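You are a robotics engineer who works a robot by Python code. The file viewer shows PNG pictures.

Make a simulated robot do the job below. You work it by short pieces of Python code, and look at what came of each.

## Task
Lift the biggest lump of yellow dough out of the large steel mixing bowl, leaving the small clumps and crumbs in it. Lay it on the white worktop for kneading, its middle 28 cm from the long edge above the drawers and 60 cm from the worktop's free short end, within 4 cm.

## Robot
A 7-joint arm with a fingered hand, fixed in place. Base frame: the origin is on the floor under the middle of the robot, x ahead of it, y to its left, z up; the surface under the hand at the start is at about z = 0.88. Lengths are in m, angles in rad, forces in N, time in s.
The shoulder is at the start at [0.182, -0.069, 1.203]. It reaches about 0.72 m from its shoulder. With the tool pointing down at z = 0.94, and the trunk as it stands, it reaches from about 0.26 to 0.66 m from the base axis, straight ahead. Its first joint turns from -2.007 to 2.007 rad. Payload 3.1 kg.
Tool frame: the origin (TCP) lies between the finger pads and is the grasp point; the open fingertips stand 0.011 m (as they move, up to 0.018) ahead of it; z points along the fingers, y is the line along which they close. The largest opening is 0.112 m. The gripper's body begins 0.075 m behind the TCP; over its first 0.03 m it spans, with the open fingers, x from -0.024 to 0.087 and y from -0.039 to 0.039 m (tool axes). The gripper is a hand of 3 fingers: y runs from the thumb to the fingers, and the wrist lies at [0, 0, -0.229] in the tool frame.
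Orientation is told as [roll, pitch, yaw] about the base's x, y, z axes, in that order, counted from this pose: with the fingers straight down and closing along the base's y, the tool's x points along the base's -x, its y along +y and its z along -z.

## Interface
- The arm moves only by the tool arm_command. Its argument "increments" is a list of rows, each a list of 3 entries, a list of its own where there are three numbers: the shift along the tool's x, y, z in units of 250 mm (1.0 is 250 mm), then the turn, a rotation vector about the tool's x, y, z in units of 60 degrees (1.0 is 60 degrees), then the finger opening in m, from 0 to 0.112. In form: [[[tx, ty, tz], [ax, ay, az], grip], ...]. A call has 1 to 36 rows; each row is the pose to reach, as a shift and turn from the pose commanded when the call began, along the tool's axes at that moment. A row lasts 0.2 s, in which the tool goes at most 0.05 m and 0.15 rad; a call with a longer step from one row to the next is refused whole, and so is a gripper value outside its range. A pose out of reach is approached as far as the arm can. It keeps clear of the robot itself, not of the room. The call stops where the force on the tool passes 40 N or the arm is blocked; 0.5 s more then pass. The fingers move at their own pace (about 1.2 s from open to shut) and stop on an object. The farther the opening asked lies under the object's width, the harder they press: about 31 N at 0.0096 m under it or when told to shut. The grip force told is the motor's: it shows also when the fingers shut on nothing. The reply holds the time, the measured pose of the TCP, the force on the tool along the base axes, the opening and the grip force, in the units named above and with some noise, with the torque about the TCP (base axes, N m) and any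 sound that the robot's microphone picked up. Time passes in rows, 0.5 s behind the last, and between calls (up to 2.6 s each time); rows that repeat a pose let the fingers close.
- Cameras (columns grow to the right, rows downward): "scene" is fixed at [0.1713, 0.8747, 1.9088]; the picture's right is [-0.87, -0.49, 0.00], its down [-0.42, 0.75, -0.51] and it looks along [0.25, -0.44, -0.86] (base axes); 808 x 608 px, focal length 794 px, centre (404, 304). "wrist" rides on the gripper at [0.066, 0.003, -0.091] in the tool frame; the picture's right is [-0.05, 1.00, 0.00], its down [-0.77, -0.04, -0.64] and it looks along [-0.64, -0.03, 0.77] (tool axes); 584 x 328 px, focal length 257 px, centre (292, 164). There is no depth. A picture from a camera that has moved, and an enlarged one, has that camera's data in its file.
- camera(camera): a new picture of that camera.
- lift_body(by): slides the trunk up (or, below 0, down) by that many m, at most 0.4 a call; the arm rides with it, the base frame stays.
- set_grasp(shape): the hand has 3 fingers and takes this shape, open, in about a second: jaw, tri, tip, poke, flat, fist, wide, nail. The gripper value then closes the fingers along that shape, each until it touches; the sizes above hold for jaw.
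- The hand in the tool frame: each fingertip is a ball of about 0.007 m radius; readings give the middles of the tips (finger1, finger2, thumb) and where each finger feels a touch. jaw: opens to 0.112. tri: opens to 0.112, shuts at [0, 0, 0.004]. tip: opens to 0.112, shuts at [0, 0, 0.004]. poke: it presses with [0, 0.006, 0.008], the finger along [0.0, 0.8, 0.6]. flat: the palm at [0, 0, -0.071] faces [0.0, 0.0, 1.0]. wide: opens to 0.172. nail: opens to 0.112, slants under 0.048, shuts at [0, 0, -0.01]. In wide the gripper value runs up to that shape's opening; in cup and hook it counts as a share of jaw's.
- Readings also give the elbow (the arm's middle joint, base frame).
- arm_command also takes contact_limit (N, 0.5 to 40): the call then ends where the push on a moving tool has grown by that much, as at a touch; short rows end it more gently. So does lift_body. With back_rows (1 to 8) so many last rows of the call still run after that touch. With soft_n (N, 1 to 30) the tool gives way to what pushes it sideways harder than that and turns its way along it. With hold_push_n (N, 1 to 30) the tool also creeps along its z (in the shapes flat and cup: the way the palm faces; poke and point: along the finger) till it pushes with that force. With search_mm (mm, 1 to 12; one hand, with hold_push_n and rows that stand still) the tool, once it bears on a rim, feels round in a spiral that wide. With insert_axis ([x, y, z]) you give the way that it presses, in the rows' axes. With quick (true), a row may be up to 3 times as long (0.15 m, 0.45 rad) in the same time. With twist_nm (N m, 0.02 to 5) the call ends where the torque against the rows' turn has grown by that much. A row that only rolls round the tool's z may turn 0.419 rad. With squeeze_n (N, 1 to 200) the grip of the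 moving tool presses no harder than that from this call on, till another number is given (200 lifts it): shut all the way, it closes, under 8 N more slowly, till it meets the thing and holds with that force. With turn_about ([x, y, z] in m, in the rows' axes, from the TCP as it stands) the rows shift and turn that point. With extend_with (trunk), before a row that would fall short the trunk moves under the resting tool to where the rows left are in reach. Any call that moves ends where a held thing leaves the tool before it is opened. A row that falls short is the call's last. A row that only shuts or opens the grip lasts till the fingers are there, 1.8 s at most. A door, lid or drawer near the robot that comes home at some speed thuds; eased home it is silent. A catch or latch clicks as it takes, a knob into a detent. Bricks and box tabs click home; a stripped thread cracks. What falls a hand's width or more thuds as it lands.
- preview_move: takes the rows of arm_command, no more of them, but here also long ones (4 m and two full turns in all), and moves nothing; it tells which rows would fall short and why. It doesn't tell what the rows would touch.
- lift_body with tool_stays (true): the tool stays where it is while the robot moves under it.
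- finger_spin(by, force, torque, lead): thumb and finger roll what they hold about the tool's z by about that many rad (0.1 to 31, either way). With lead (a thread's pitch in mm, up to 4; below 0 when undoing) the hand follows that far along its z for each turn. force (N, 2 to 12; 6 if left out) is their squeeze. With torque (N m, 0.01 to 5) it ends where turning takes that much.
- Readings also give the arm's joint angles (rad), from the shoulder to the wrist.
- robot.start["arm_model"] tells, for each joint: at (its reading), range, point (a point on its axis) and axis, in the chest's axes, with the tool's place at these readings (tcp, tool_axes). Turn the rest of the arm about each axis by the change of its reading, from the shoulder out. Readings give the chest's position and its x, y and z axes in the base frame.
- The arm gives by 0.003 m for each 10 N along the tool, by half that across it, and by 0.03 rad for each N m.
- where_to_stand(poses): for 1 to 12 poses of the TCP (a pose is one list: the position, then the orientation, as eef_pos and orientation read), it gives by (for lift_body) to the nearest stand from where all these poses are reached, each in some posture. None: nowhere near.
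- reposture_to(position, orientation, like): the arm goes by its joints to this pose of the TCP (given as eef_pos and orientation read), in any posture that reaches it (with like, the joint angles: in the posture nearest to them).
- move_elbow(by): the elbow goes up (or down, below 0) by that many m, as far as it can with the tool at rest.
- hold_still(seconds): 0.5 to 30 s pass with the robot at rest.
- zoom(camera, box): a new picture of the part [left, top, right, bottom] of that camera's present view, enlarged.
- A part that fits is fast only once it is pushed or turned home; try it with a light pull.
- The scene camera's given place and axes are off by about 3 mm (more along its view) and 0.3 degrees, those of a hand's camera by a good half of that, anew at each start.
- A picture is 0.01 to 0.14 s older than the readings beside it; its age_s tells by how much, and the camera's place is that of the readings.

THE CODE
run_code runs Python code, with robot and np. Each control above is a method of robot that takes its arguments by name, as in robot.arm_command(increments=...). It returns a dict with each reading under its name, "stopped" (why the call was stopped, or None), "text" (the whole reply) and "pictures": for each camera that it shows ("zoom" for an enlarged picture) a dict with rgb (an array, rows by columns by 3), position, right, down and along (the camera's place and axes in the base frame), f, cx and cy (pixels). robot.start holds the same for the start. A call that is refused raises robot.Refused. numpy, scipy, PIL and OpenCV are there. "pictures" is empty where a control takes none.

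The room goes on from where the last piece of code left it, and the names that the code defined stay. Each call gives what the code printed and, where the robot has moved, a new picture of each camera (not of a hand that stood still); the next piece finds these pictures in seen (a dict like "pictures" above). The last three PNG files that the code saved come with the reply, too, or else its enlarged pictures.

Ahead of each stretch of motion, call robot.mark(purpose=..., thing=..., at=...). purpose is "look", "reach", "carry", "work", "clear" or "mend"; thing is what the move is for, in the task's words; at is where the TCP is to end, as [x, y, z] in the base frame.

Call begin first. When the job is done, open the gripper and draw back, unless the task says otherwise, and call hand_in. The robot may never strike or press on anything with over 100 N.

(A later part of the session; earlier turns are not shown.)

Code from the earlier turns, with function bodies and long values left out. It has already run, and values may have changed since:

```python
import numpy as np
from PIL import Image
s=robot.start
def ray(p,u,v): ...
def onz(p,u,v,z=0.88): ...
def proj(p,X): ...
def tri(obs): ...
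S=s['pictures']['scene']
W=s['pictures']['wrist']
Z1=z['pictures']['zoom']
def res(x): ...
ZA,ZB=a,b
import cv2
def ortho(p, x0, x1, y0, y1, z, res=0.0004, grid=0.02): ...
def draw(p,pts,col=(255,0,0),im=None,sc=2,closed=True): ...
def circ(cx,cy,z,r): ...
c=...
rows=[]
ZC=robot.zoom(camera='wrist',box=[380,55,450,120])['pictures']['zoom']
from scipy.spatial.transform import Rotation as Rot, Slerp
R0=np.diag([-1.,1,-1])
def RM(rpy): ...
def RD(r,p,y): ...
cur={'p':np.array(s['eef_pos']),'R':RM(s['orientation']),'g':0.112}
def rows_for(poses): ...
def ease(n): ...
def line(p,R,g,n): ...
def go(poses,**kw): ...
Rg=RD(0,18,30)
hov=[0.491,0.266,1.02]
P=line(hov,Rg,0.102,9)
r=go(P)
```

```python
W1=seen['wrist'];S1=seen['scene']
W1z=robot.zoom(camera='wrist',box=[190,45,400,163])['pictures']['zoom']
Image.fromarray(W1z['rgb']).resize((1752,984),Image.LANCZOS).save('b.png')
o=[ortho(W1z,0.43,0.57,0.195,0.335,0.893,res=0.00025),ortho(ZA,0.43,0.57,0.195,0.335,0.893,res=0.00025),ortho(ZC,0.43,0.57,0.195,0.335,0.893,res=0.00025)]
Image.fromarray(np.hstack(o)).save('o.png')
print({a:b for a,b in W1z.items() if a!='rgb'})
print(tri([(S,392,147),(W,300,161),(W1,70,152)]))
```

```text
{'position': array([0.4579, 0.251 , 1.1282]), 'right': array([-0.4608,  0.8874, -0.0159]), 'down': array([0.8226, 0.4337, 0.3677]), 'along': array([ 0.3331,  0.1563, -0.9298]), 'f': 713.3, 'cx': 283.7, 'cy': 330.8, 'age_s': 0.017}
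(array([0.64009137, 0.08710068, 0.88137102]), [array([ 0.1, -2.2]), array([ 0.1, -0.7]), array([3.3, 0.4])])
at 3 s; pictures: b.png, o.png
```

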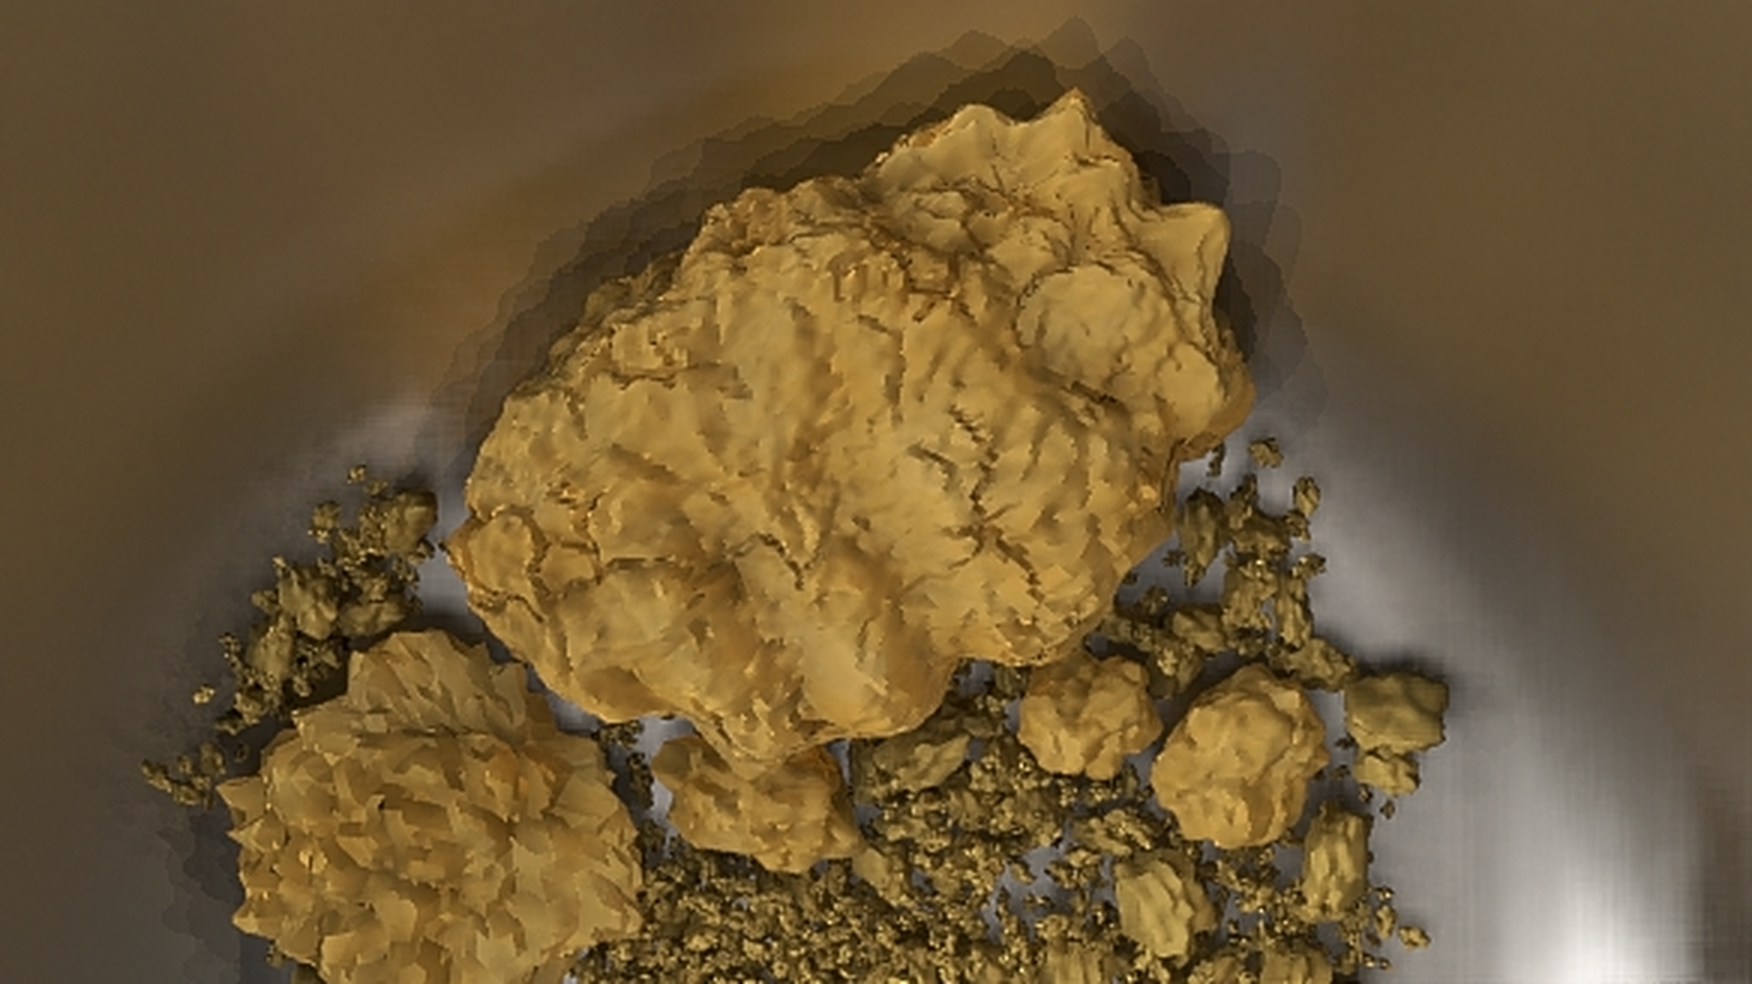

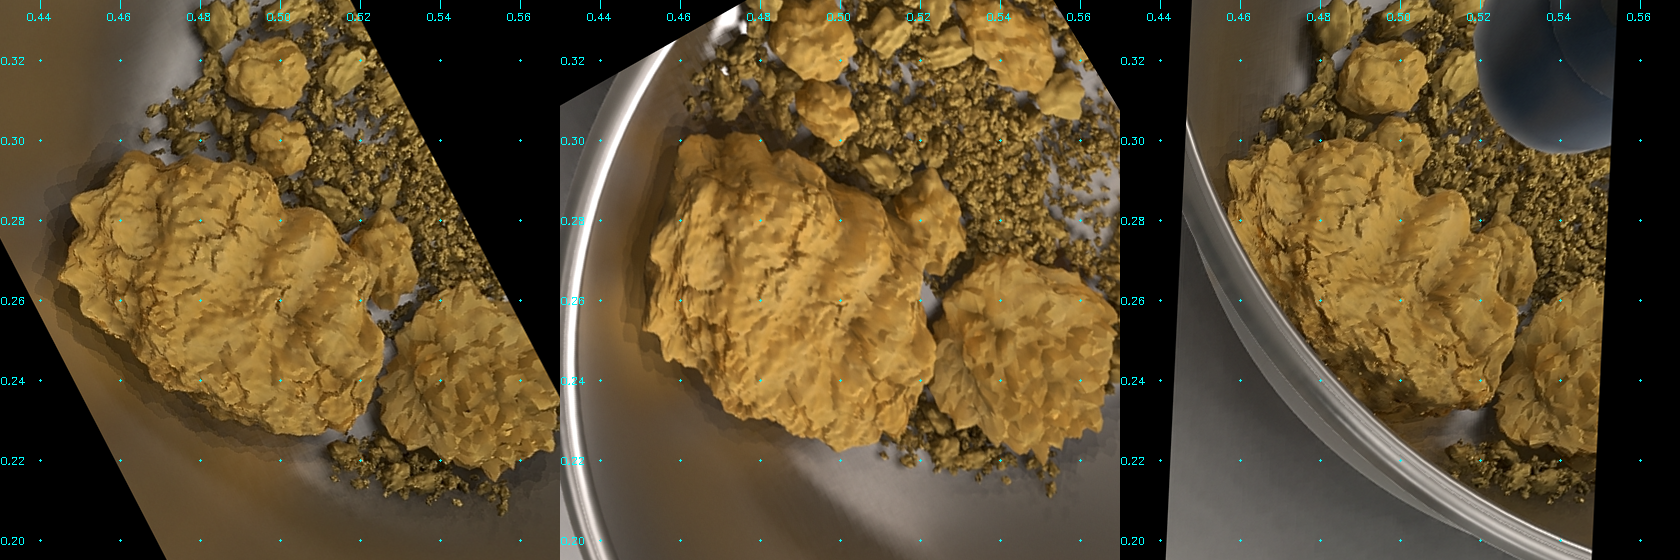

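```python
from scipy.ndimage import gaussian_filter as gf
def feat(p,zz,box,res):
    g=ortho(p,*box,zz,res=res,grid=0).astype(np.float32)[...,:2].mean(-1)
    g=gf(g,1)-gf(g,7); return g
box=(0.43,0.57,0.195,0.335);res_=0.0003
zs=np.arange(0.865,0.93,0.001)
def sweep(pa,pb):
    sc=[]
    for zz in zs:
        a=feat(pa,zz,box,res_);b=feat(pb,zz,box,res_)
        sc.append(gf(a*b,9)/np.sqrt(gf(a*a,9)*gf(b*b,9)+1))
    sc=np.array(sc);return zs[sc.argmax(0)],sc.max(0)
H,C=sweep(W1z,ZC)
vis=cv2.applyColorMap(((H-0.865)/0.065*255).astype(np.uint8),cv2.COLORMAP_JET)[...,::-1].copy();vis[C<0.4]=0
H2,C2=sweep(W1z,ZA)
vis2=cv2.applyColorMap(((H2-0.865)/0.065*255).astype(np.uint8),cv2.COLORMAP_JET)[...,::-1].copy();vis2[C2<0.4]=0
Image.fromarray(np.hstack([ortho(W1z,*box,0.895,res=res_),vis,vis2])).save('o.png')
xs=np.arange(0.445,0.565,0.008)
print('     ',' '.join('%5.3f'%x for x in xs))
for y in np.arange(0.325,0.205,-0.008):
    i=int((box[3]-y)/res_)
    print('%5.3f'%y,' '.join(('%5.3f'%H[i,int((x-box[0])/res_)] if C[i,int((x-box[0])/res_)]>0.45 else '  .  ') for x in xs))
```

```text
0.445 0.453 0.461 0.469 0.477 0.485 0.493 0.501 0.509 0.517 0.525 0.533 0.541 0.549 0.557
0.325   .     .   0.899   .   0.882 0.889 0.891 0.892 0.890 0.890   .   0.874   .     .     .  
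0.317   .     .     .     .   0.888 0.888 0.894 0.893 0.892 0.890   .     .   0.880   .     .  
0.309   .     .     .     .   0.890 0.888 0.893 0.891 0.890 0.889   .     .     .     .     .  
0.301   .     .     .     .     .     .     .   0.893   .   0.889   .   0.889   .     .     .  
0.293   .   0.911   .     .     .   0.907   .     .   0.890 0.890 0.890 0.889   .     .     .  
0.285 0.886 0.914 0.911 0.910 0.911 0.910 0.921   .     .   0.891 0.889 0.890 0.890   .     .  
0.277 0.884 0.916 0.915 0.911 0.913 0.912 0.908 0.905 0.906   .   0.893 0.891 0.890 0.911   .  
0.269 0.888 0.918 0.915 0.914 0.913 0.912 0.908 0.910 0.906   .     .   0.894 0.890 0.890   .  
0.261 0.876 0.876 0.916 0.917 0.914   .   0.908 0.909 0.908   .     .   0.893 0.891   .     .  
0.253 0.919   .     .   0.919 0.916 0.913 0.910 0.908 0.910   .     .   0.896 0.894   .     .  
0.245 0.919   .   0.890 0.918 0.917 0.916 0.912 0.910 0.909 0.907 0.898 0.894 0.895   .     .  
0.237 0.919 0.920 0.890 0.889   .   0.916 0.914 0.912 0.908 0.904 0.890 0.921 0.897   .     .  
0.229 0.865 0.921 0.922 0.916 0.881   .   0.913 0.910   .     .   0.891 0.895 0.897   .     .  
0.221   .   0.923 0.925   .   0.923 0.906   .   0.866   .   0.893 0.892 0.894 0.897   .     .  
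0.213   .     .   0.927   .   0.909 0.920 0.919   .   0.888   .   0.894 0.895 0.895   .     .  
0.205   .     .   0.930   .     .   0.910 0.920 0.919 0.880   .   0.915   .     .     .     .
at 3 s; pictures: o.png
```

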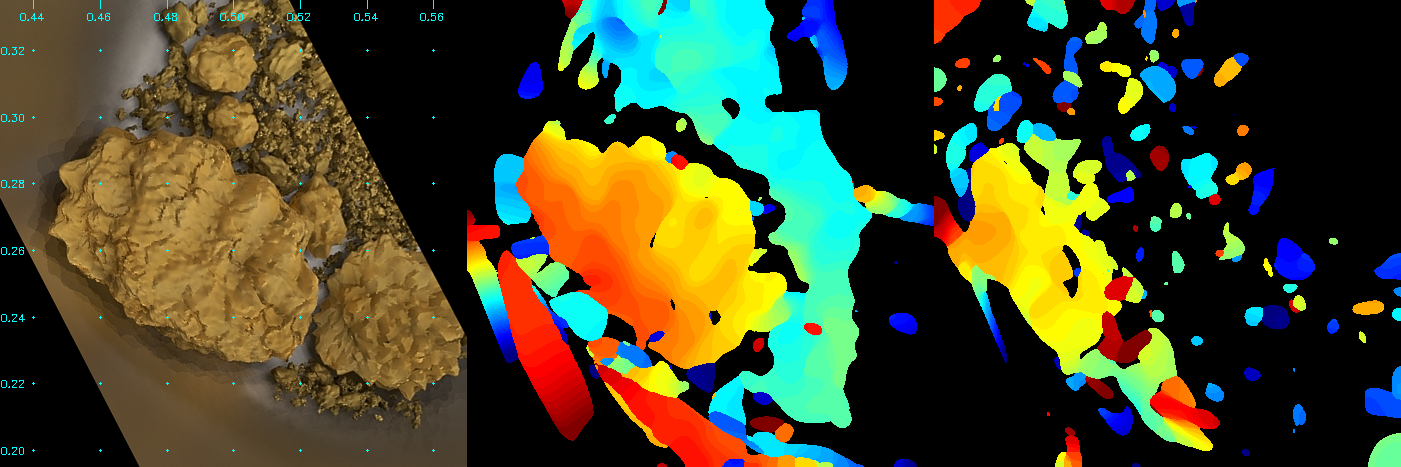

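```python
def tips(p,R,g):
    h=g/2+0.007
    return [np.array(p)+R@np.array(t) for t in([0.01,h,0.004],[-0.01,h,0.004],[0,-h-0.001,0.003])]
def show(pic,p,R,g,sc=3,name='b.png'):
    im=cv2.resize(pic['rgb'],None,fx=sc,fy=sc,interpolation=cv2.INTER_CUBIC)
    for t in tips(p,R,g):
        im=draw(pic,circ(t[0],t[1],t[2],0.007),im=im,sc=sc,col=(255,0,0));print(t.round(4),np.hypot(t[0]-0.541,t[1]-0.294).round(4))
    im=draw(pic,circ(p[0],p[1],p[2],0.001),im=im,sc=sc,col=(0,0,255))
    Image.fromarray(im).save(name)
G=np.array([0.4915,0.2635,0.898])
show(W1z,G,Rg,0.096)
show(ZA,G,Rg,0.096,sc=1,name='a.png')
```

```text
[0.4547 0.3058 0.8973] 0.0871
[0.4712 0.3153 0.8911] 0.073
[0.5187 0.2145 0.8951] 0.0825
[0.4547 0.3058 0.8973] 0.0871
[0.4712 0.3153 0.8911] 0.073
[0.5187 0.2145 0.8951] 0.0825
at 3 s; pictures: b.png, a.png
```

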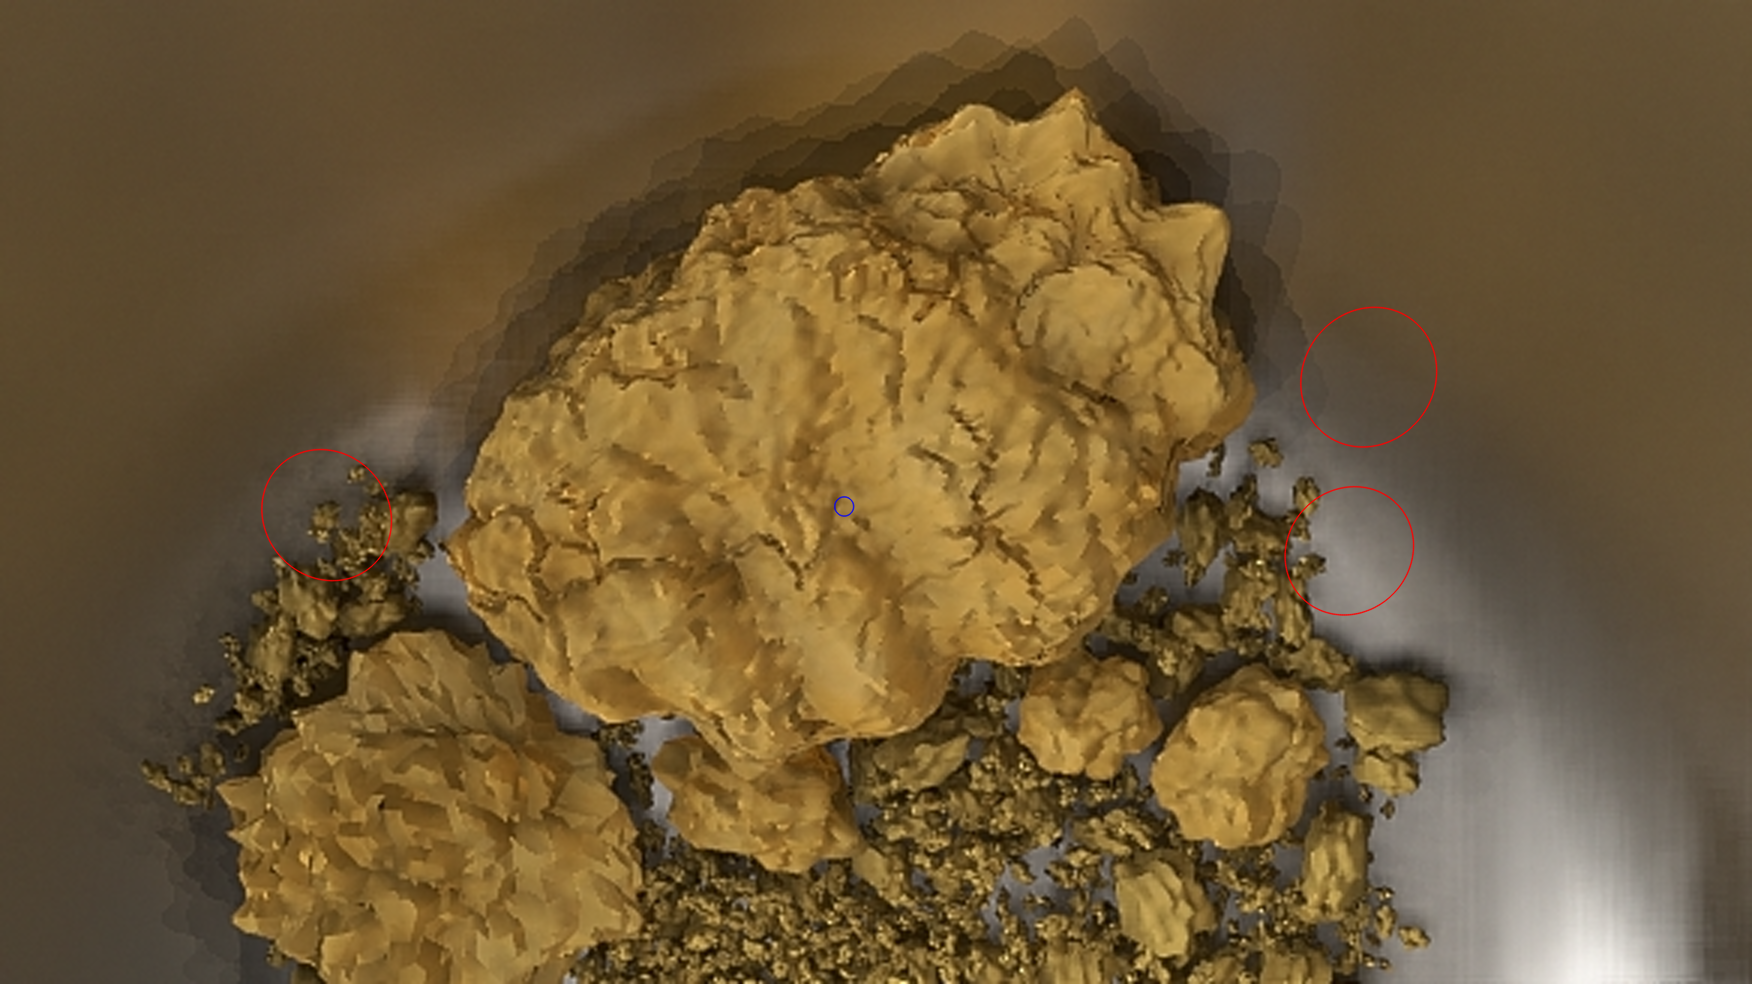

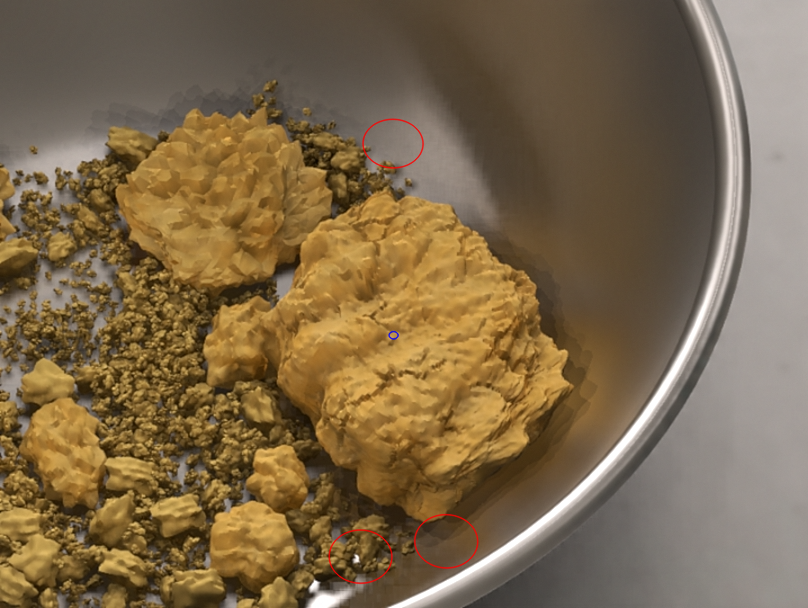

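```python
G=np.array([0.490,0.263,0.897])
robot.mark(purpose='reach',thing='biggest lump of yellow dough',at=G.tolist())
r=go(line([G[0],G[1],0.928],Rg,0.096,4))
```

```text
clock: 4.2
eef_pos: [0.49, 0.2616, 0.9285]
orientation: [-0.003, 0.313, 0.524]
ft_force: [0.5, -0.1, 0.1]
ft_torque: [0.01, 0.01, 0.04]
grip_width: 0.0952
grip_force: 0.2
shape: jaw
fingertips: [[0.0099, 0.0544, 0.004], [-0.0101, 0.0535, 0.0051], [-0.0007, -0.0545, 0.0029]]
joint angles: [-0.175, -0.483, 1.318, 0.855, 0.042, 1.276, -1.456]
elbow: [0.3859, 0.1693, 1.2506]
joints allow a turn about the tool's z of: [4.538, -1.571]
trunk travel left (down, up): [-0.8, 0.19]
chest position: [0.0023, 0.0025, 1.2222]
chest axes: [[1.0, 0.0, -0.002], [0.0, 1.0, -0.0024], [0.002, 0.0024, 1.0]]
at 4 s; pictures: scene, wrist
```

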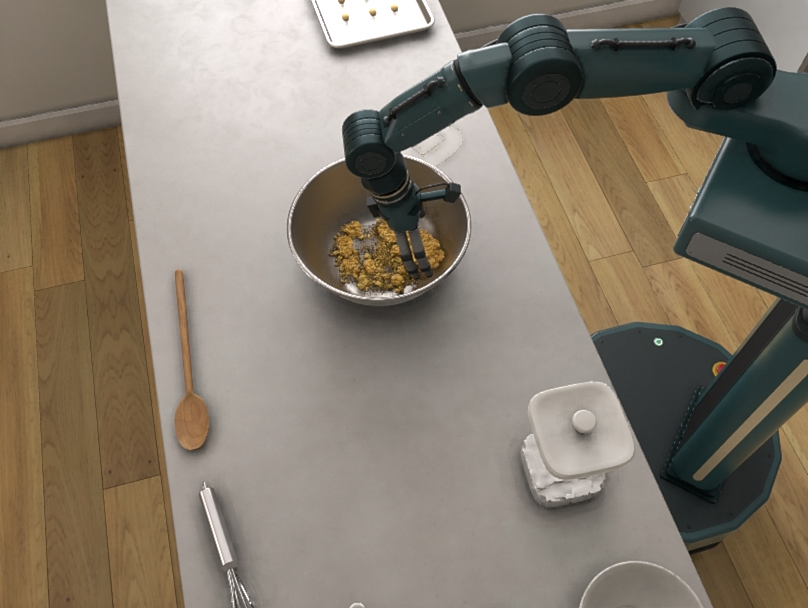

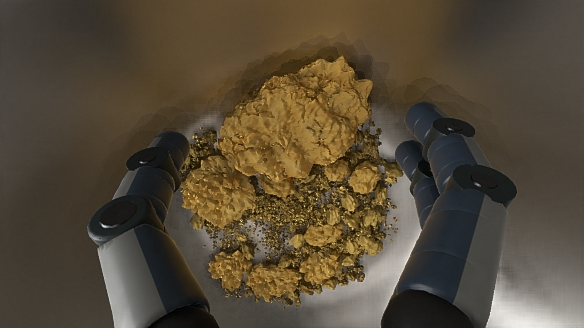

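```python
W2=seen['wrist']
W2z=robot.zoom(camera='wrist',box=[150,40,450,208])['pictures']['zoom']
show(W2z,G+[0,-0.0013,0],Rg,0.095)
for uvA,uvB in[((980/3,540/3),None)]: pass
H,C=sweep(W1z,W2z)
print('     ',' '.join('%5.3f'%x for x in xs))
for y in np.arange(0.325,0.205,-0.008):
    i=int((box[3]-y)/res_)
    print('%5.3f'%y,' '.join(('%5.3f'%H[i,int((x-box[0])/res_)] if C[i,int((x-box[0])/res_)]>0.6 else '  .  ') for x in xs))
H,C=sweep(ZC,W2z)
print('     ',' '.join('%5.3f'%x for x in xs))
for y in np.arange(0.325,0.205,-0.008):
    i=int((box[3]-y)/res_)
    print('%5.3f'%y,' '.join(('%5.3f'%H[i,int((x-box[0])/res_)] if C[i,int((x-box[0])/res_)]>0.45 else '  .  ') for x in xs))
```

```text
[0.4534 0.3035 0.8963] 0.0881
[0.4699 0.313  0.8901] 0.0736
[0.5169 0.2132 0.8941] 0.0843
      0.445 0.453 0.461 0.469 0.477 0.485 0.493 0.501 0.509 0.517 0.525 0.533 0.541 0.549 0.557
0.325   .     .     .     .   0.877 0.881   .   0.887   .     .     .     .     .     .     .  
0.317   .     .     .   0.883   .     .     .   0.887 0.881 0.882   .     .     .     .     .  
0.309   .     .   0.884   .     .   0.880 0.884 0.886 0.883   .     .     .     .     .     .  
0.301   .     .     .     .     .     .   0.880 0.888 0.885 0.882   .     .     .     .     .  
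0.293   .   0.903   .     .     .     .     .     .   0.883 0.883 0.883 0.882   .     .     .  
0.285 0.913 0.909 0.909   .   0.907 0.904 0.899 0.895   .     .   0.883 0.883   .     .     .  
0.277 0.908 0.913 0.909 0.904 0.907 0.904 0.902 0.898 0.899   .   0.887 0.885 0.884   .     .  
0.269 0.921 0.916 0.908 0.908 0.903 0.902 0.899 0.902 0.899 0.897 0.889 0.887 0.884   .     .  
0.261 0.909 0.913 0.909 0.907 0.906 0.901 0.899 0.900 0.901   .     .   0.884 0.885 0.885   .  
0.253 0.891 0.891 0.894 0.904 0.904 0.903 0.902 0.900 0.902 0.899   .     .   0.887 0.887   .  
0.245 0.887 0.895 0.894 0.898 0.905 0.905 0.904 0.903 0.902 0.900 0.898   .   0.889 0.889   .  
0.237 0.886 0.886 0.901 0.889 0.905 0.906 0.906 0.904 0.902   .     .     .   0.891 0.892 0.890
0.229 0.885 0.885 0.888 0.903 0.897 0.899 0.906 0.904   .     .   0.886 0.887 0.890 0.892 0.891
0.221 0.865 0.884 0.884 0.907 0.926 0.891 0.892 0.896 0.889 0.886 0.886 0.888 0.889 0.893 0.891
0.213   .   0.882 0.883 0.884   .     .   0.876 0.900 0.881   .     .   0.889 0.889   .     .  
0.205   .   0.865 0.882 0.882 0.899   .     .     .   0.867 0.887   .     .     .     .     .  
      0.445 0.453 0.461 0.469 0.477 0.485 0.493 0.501 0.509 0.517 0.525 0.533 0.541 0.549 0.557
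0.325   .     .     .     .   0.885 0.895 0.895 0.897 0.900   .     .     .     .     .     .  
0.317   .   0.868   .     .   0.889 0.895 0.901 0.901 0.899   .     .     .     .     .     .  
0.309   .     .     .     .   0.892 0.892 0.898 0.898 0.898 0.910 0.896   .     .     .     .  
0.301   .     .     .     .     .   0.895 0.898 0.898 0.896 0.918 0.908   .     .     .     .  
0.293   .     .   0.910   .     .     .   0.873 0.900 0.896 0.923   .     .     .     .     .  
0.285 0.889 0.916 0.912 0.912 0.913 0.913 0.911   .     .   0.929   .     .     .     .     .  
0.277 0.918 0.917 0.916 0.914 0.915 0.915 0.910 0.909   .     .     .     .     .     .     .  
0.269   .   0.919 0.917 0.916 0.916 0.915 0.910 0.910 0.895   .     .     .     .     .     .  
0.261 0.881   .   0.918 0.919 0.915   .     .     .     .     .     .     .     .     .     .  
0.253 0.918   .     .   0.920 0.916 0.913   .   0.909 0.911   .     .     .   0.923 0.912   .  
0.245 0.918 0.885 0.890 0.920 0.918 0.918 0.914 0.913   .     .     .     .     .     .     .  
0.237 0.918 0.919   .   0.890   .   0.918   .     .     .     .     .     .     .     .     .  
0.229 0.865 0.920 0.921 0.916   .     .     .   0.911 0.910   .   0.893   .     .     .     .  
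0.221   .   0.922 0.923 0.866 0.923 0.907   .     .   0.890   .   0.893 0.894   .     .     .  
0.213   .     .   0.926   .     .   0.922 0.921   .   0.889   .     .     .     .     .     .  
0.205   .     .   0.930   .     .     .   0.895 0.892 0.880 0.908   .     .     .     .     .
at 4 s; pictures: b.png
```

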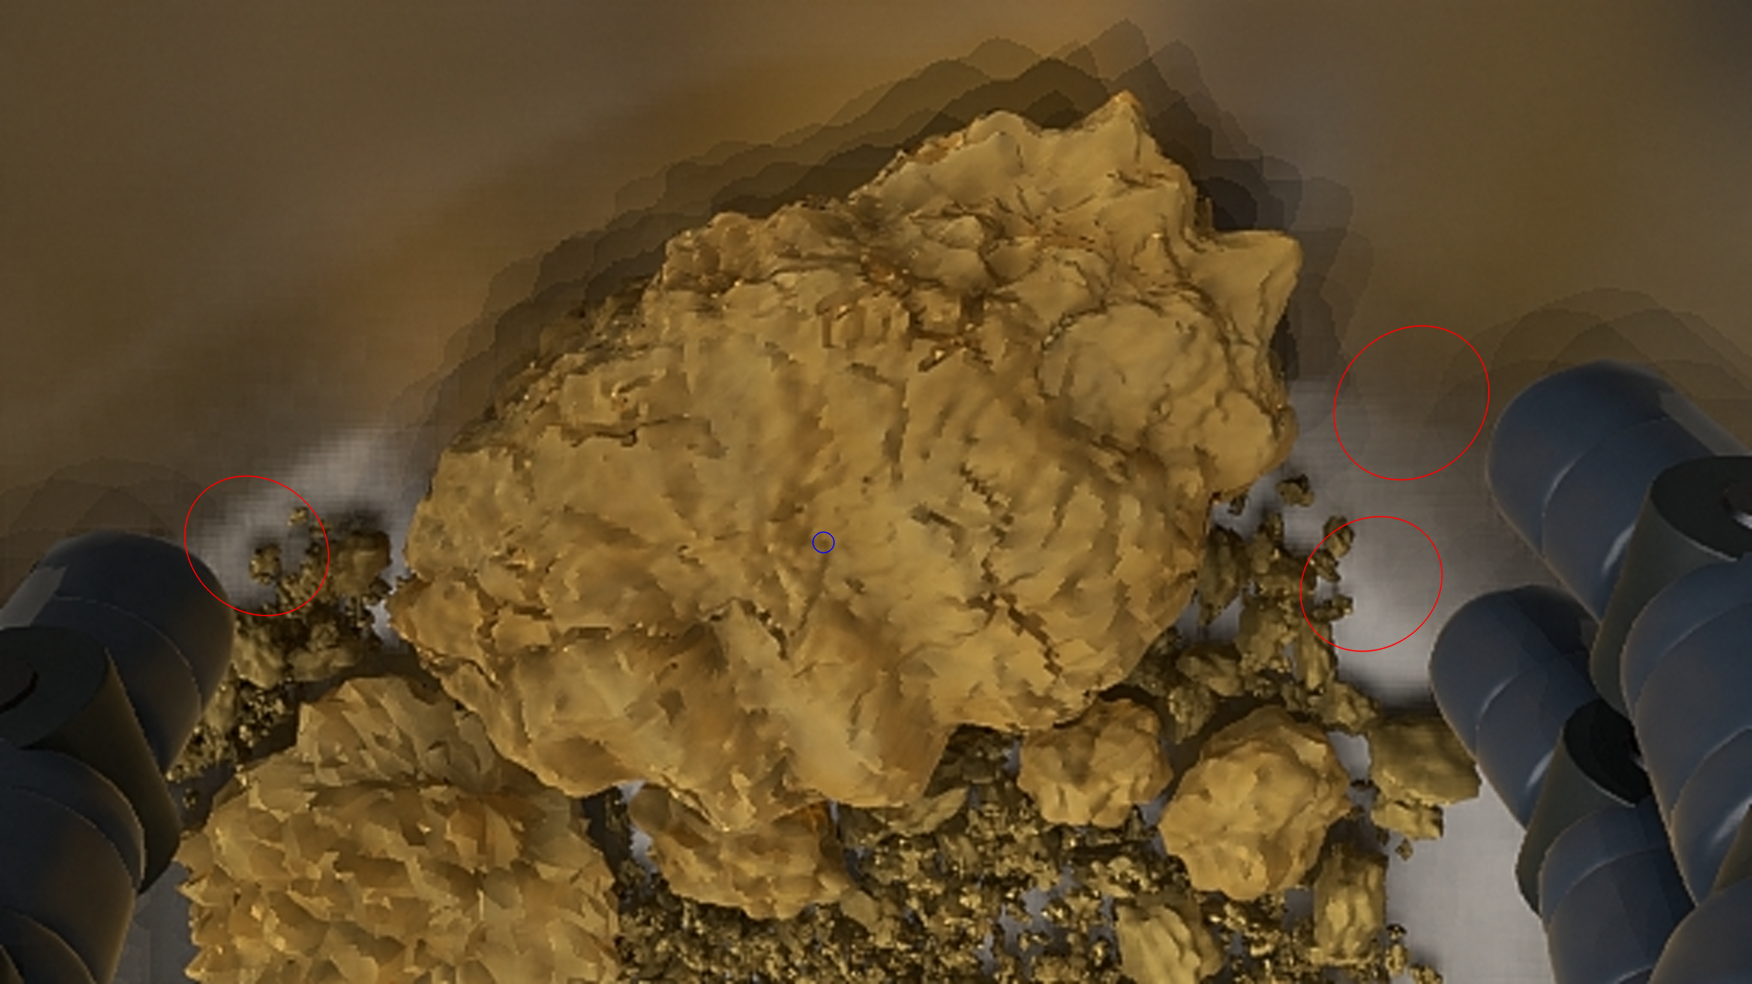

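```python
G=np.array([0.490,0.2635,0.891])
robot.mark(purpose='reach',thing='biggest lump of yellow dough',at=G.tolist())
r=go([([G[0],G[1],zz],Rg,0.096) for zz in np.linspace(0.928,0.891,9)[1:]],contact_limit=2.5)
```

```text
clock: 5.7
eef_pos: [0.4912, 0.2636, 0.9117]
orientation: [-0.003, 0.313, 0.524]
ft_force: [-1.1, 0.4, 0.9]
ft_torque: [0.02, 0.01, 0.01]
grip_width: 0.0951
grip_force: 0.1
shape: jaw
fingertips: [[0.0098, 0.0552, 0.0042], [-0.0099, 0.0544, 0.0049], [-0.0005, -0.0563, 0.003]]
joint angles: [-0.199, -0.454, 1.374, 0.817, 0.04, 1.258, -1.463]
elbow: [0.3861, 0.173, 1.2369]
joints allow a turn about the tool's z of: [4.538, -1.571]
trunk travel left (down, up): [-0.8, 0.19]
chest position: [0.0023, 0.0027, 1.2222]
chest axes: [[1.0, 0.0, -0.0019], [-0.0001, 1.0, -0.0025], [0.0019, 0.0025, 1.0]]
stopped in row 5: the force on the tool changed by as much as was asked; the commanded pose now lies on the row's line, as far along as the tool got
at 6 s; pictures: scene, wrist
```

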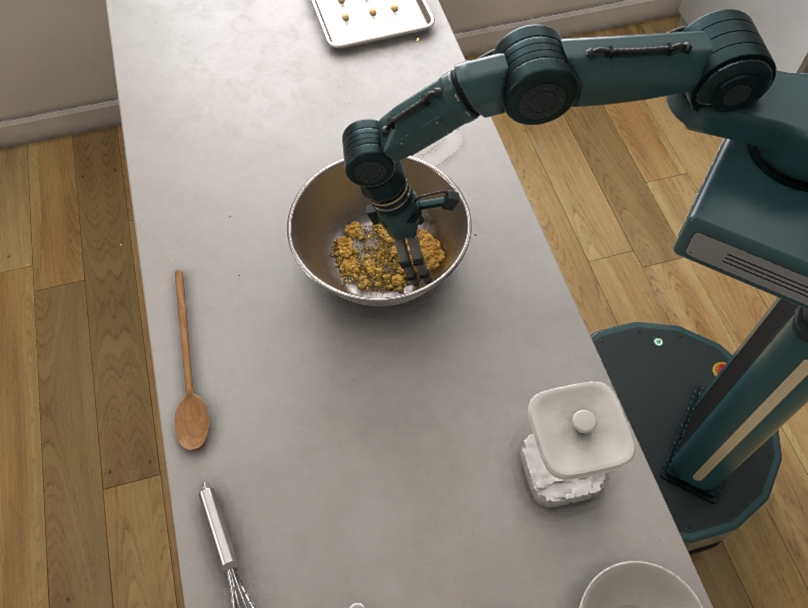

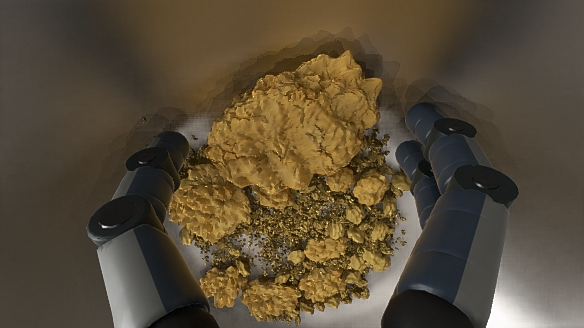

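```python
S3=seen['scene'];W3=seen['wrist']
S3n=robot.camera(camera='scene')['pictures']['scene']
Image.fromarray(S3n['rgb']).resize((1616,1216),Image.LANCZOS).save('s.png')
W3z=robot.zoom(camera='wrist',box=[120,30,470,227])['pictures']['zoom']
Image.fromarray(W3z['rgb']).resize((1752,984),Image.LANCZOS).save('b.png')
S3z=robot.zoom(camera='scene',box=[270,130,490,320])['pictures']['zoom']
Image.fromarray(np.hstack([Z1['rgb'],S3z['rgb']])).save('a.png')
```

```text
at 11 s; pictures: s.png, b.png, a.png
```

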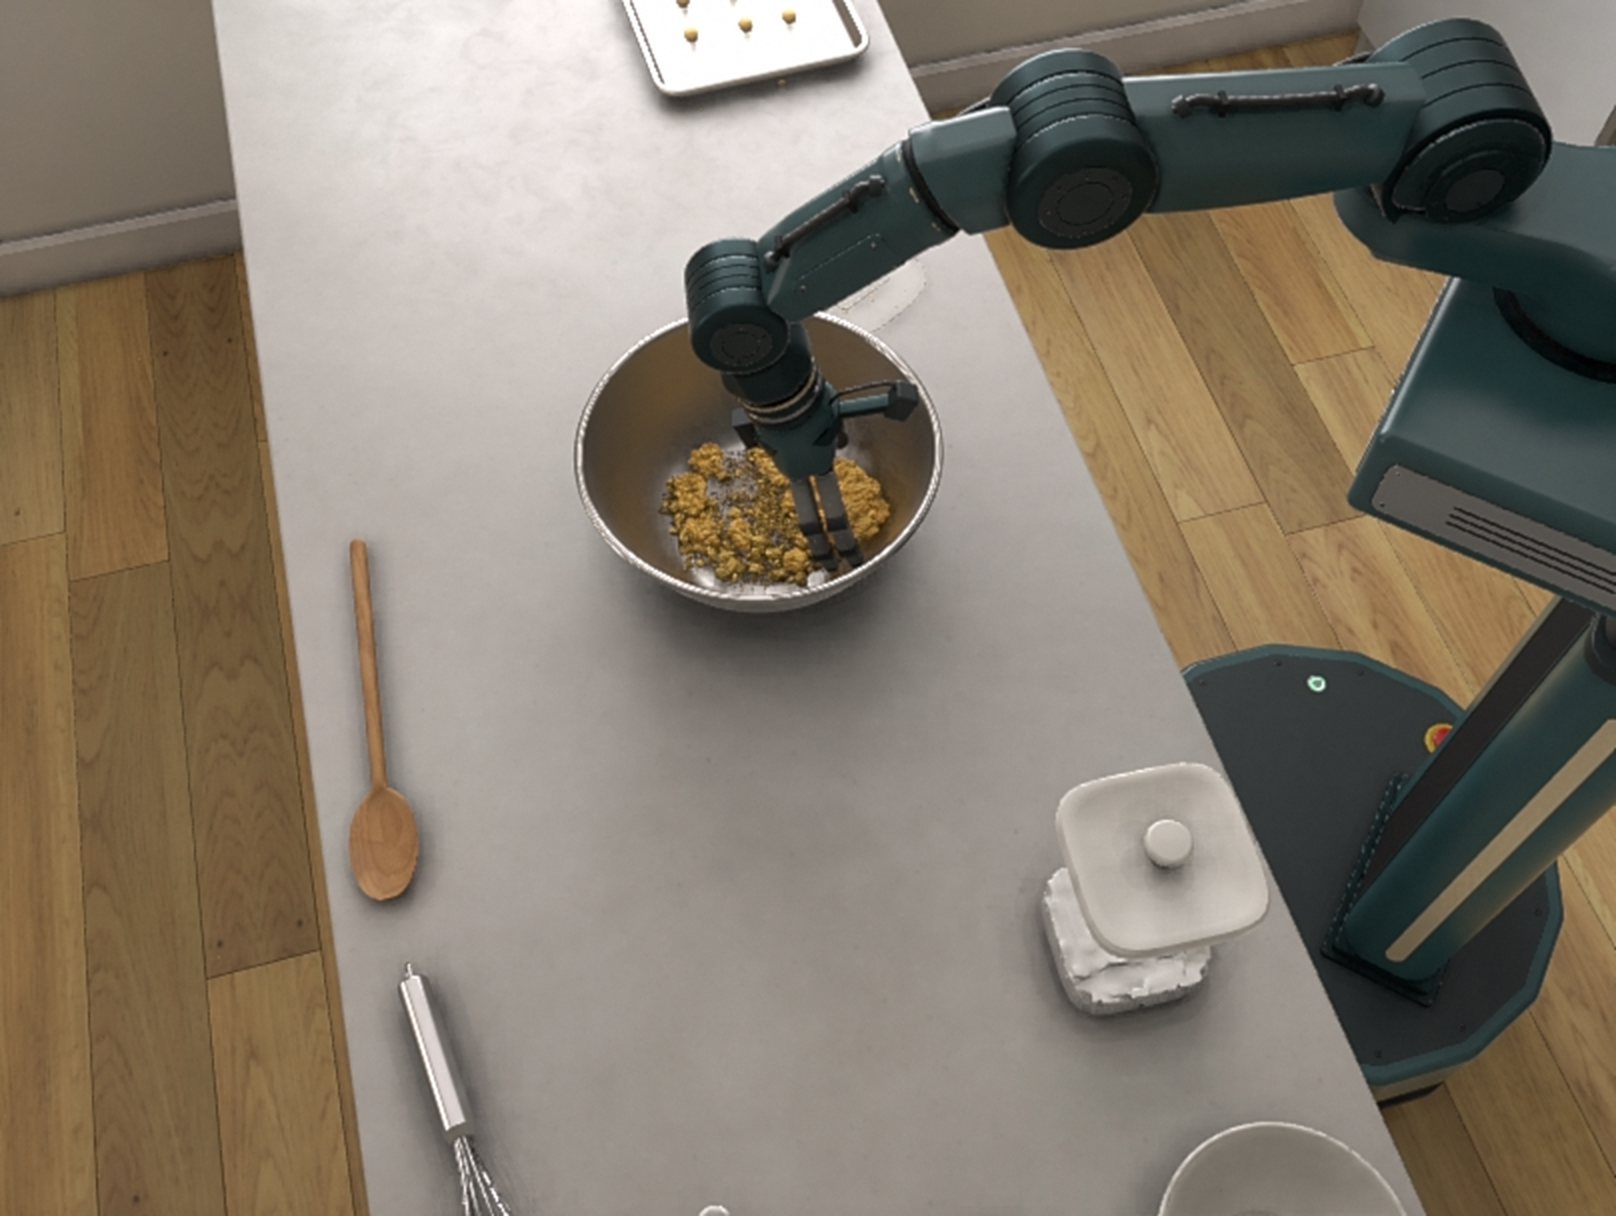

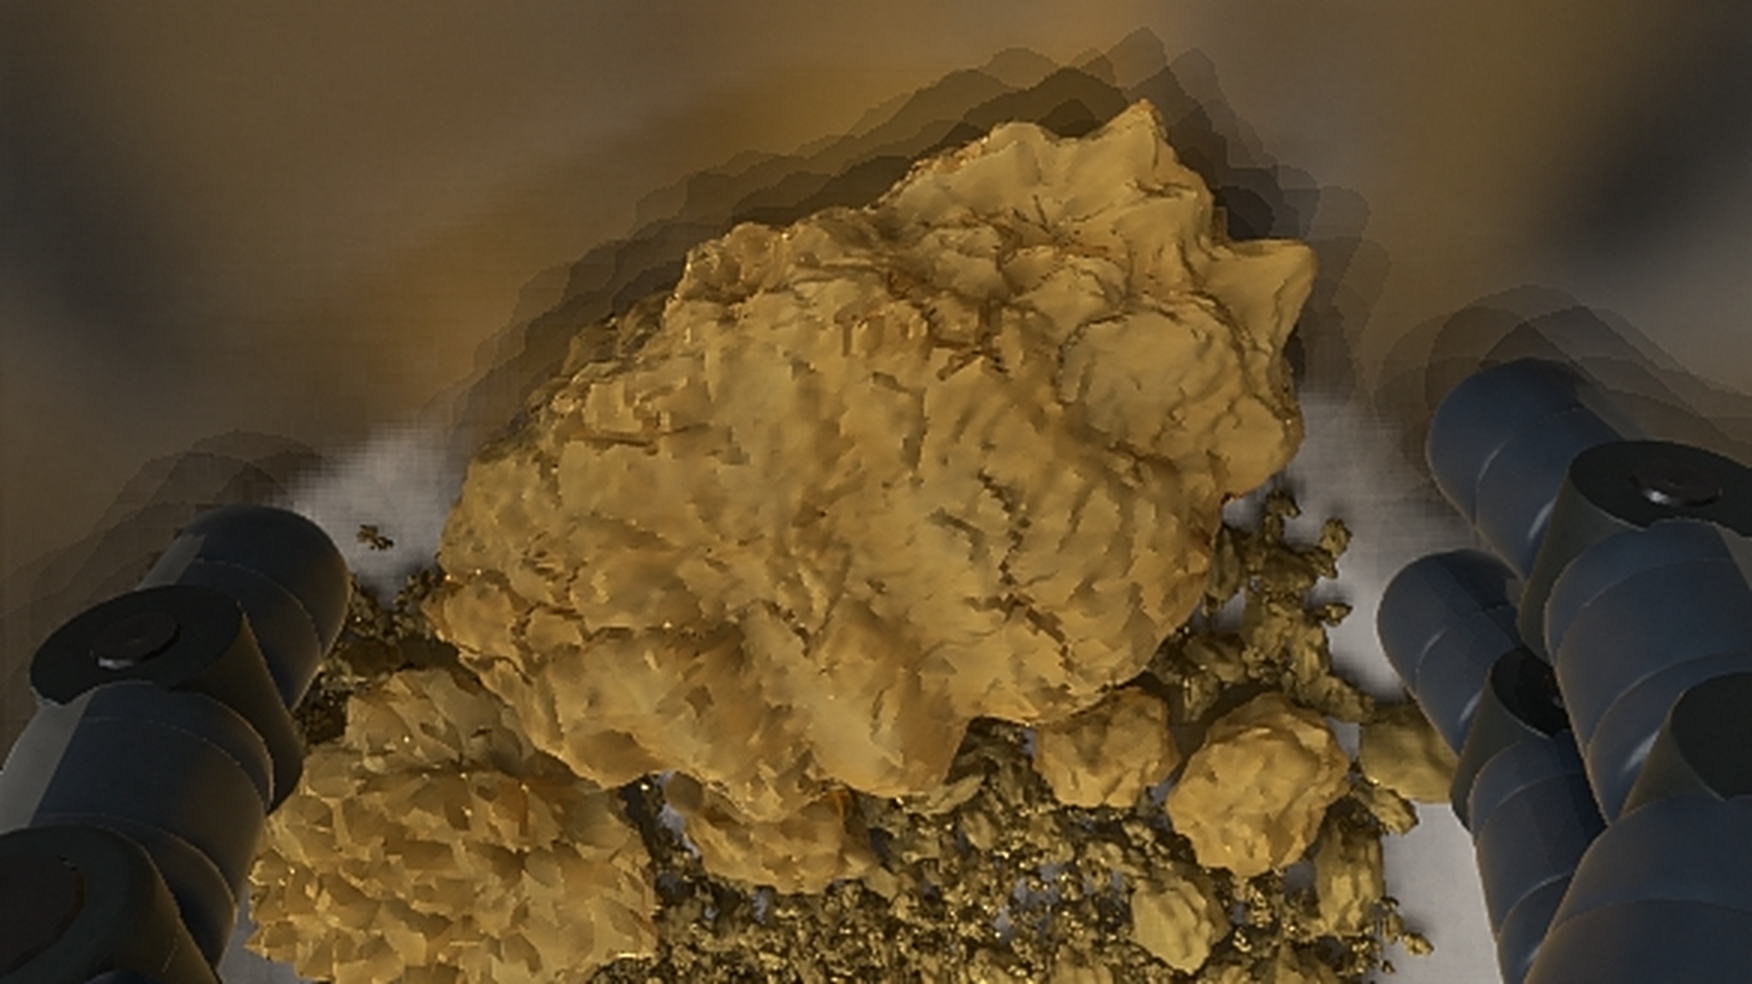

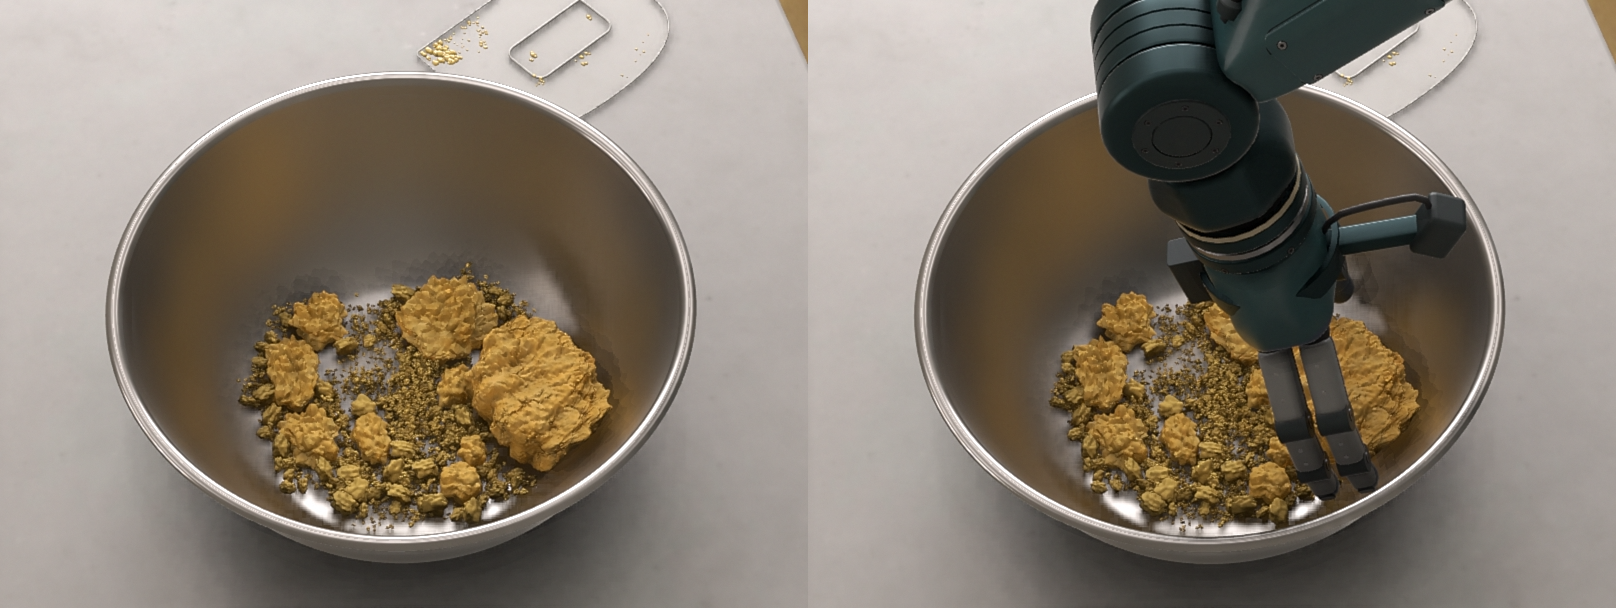

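```python
a=Z1['rgb'];b=S3z['rgb']
crop=lambda im:cv2.resize(im[240:560,220:640],None,fx=2,fy=2,interpolation=cv2.INTER_CUBIC)
ga=a.astype(float).mean(-1);gb=b.astype(float).mean(-1)
ov=np.stack([ga,gb,gb],-1).clip(0,255).astype(np.uint8)
Image.fromarray(np.vstack([np.hstack([crop(a),crop(b)]),np.hstack([crop(ov),np.zeros_like(crop(ov))])])).save('a.png')
# shift of the rim
def edge(g,pts):
    out=[]
    from scipy.ndimage import map_coordinates as mc
    for (u,v) in pts:
        n=np.array([u-401,v-308.]);n/=np.linalg.norm(n)
        t=np.arange(-16,16,0.1)
        out.append(mc(g,[v+n[1]*t,u+n[0]*t],order=1))
    return out
pts=[(112,310),(692,305),(404,540),(184,160),(160,440),(640,440),(250,510),(130,230),(680,370)]
for pt,ea,eb in zip(pts,edge(gf(ga,1),pts),edge(gf(gb,1),pts)):
    da,db=np.gradient(ea),np.gradient(eb)
    cc=[np.dot(da[60:-60],np.roll(db,-k)[60:-60]) for k in range(-50,51)]
    print(pt,(np.argmax(cc)-50)/10)
im=cv2.resize(S3z['rgb'],None,fx=2,fy=2,interpolation=cv2.INTER_CUBIC)
Rn=RM(r['orientation'])
for t in r['fingertips']:
    X=np.array(r['eef_pos'])+Rn@np.array(t);print(X.round(4))
    c=proj(S3z,X)*2;cv2.circle(im,(int(c[0]),int(c[1])),int(0.007/1.16*2539*2),(255,0,0),1)
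Image.fromarray(im).save('b.png')
print(r.keys())
```

```text
(112, 310) -1.0
(692, 305) 1.0
(404, 540) 1.9
(184, 160) -0.9
(160, 440) 0.0
(640, 440) 0.9
(250, 510) 0.4
(130, 230) -1.0
(680, 370) 1.0
[0.4544 0.306  0.9106]
[0.4708 0.3146 0.9038]
[0.519  0.2146 0.9089]
dict_keys(['stopped', 'text', 'clock', 'eef_pos', 'orientation', 'ft_force', 'ft_torque', 'grip_width', 'grip_force', 'shape', 'fingertips', 'joint angles', 'elbow', "joints allow a turn about the tool's z of", 'trunk travel left (down, up)', 'chest position', 'chest axes', 'stopped in row 5', 'pictures'])
at 11 s; pictures: a.png, b.png
```

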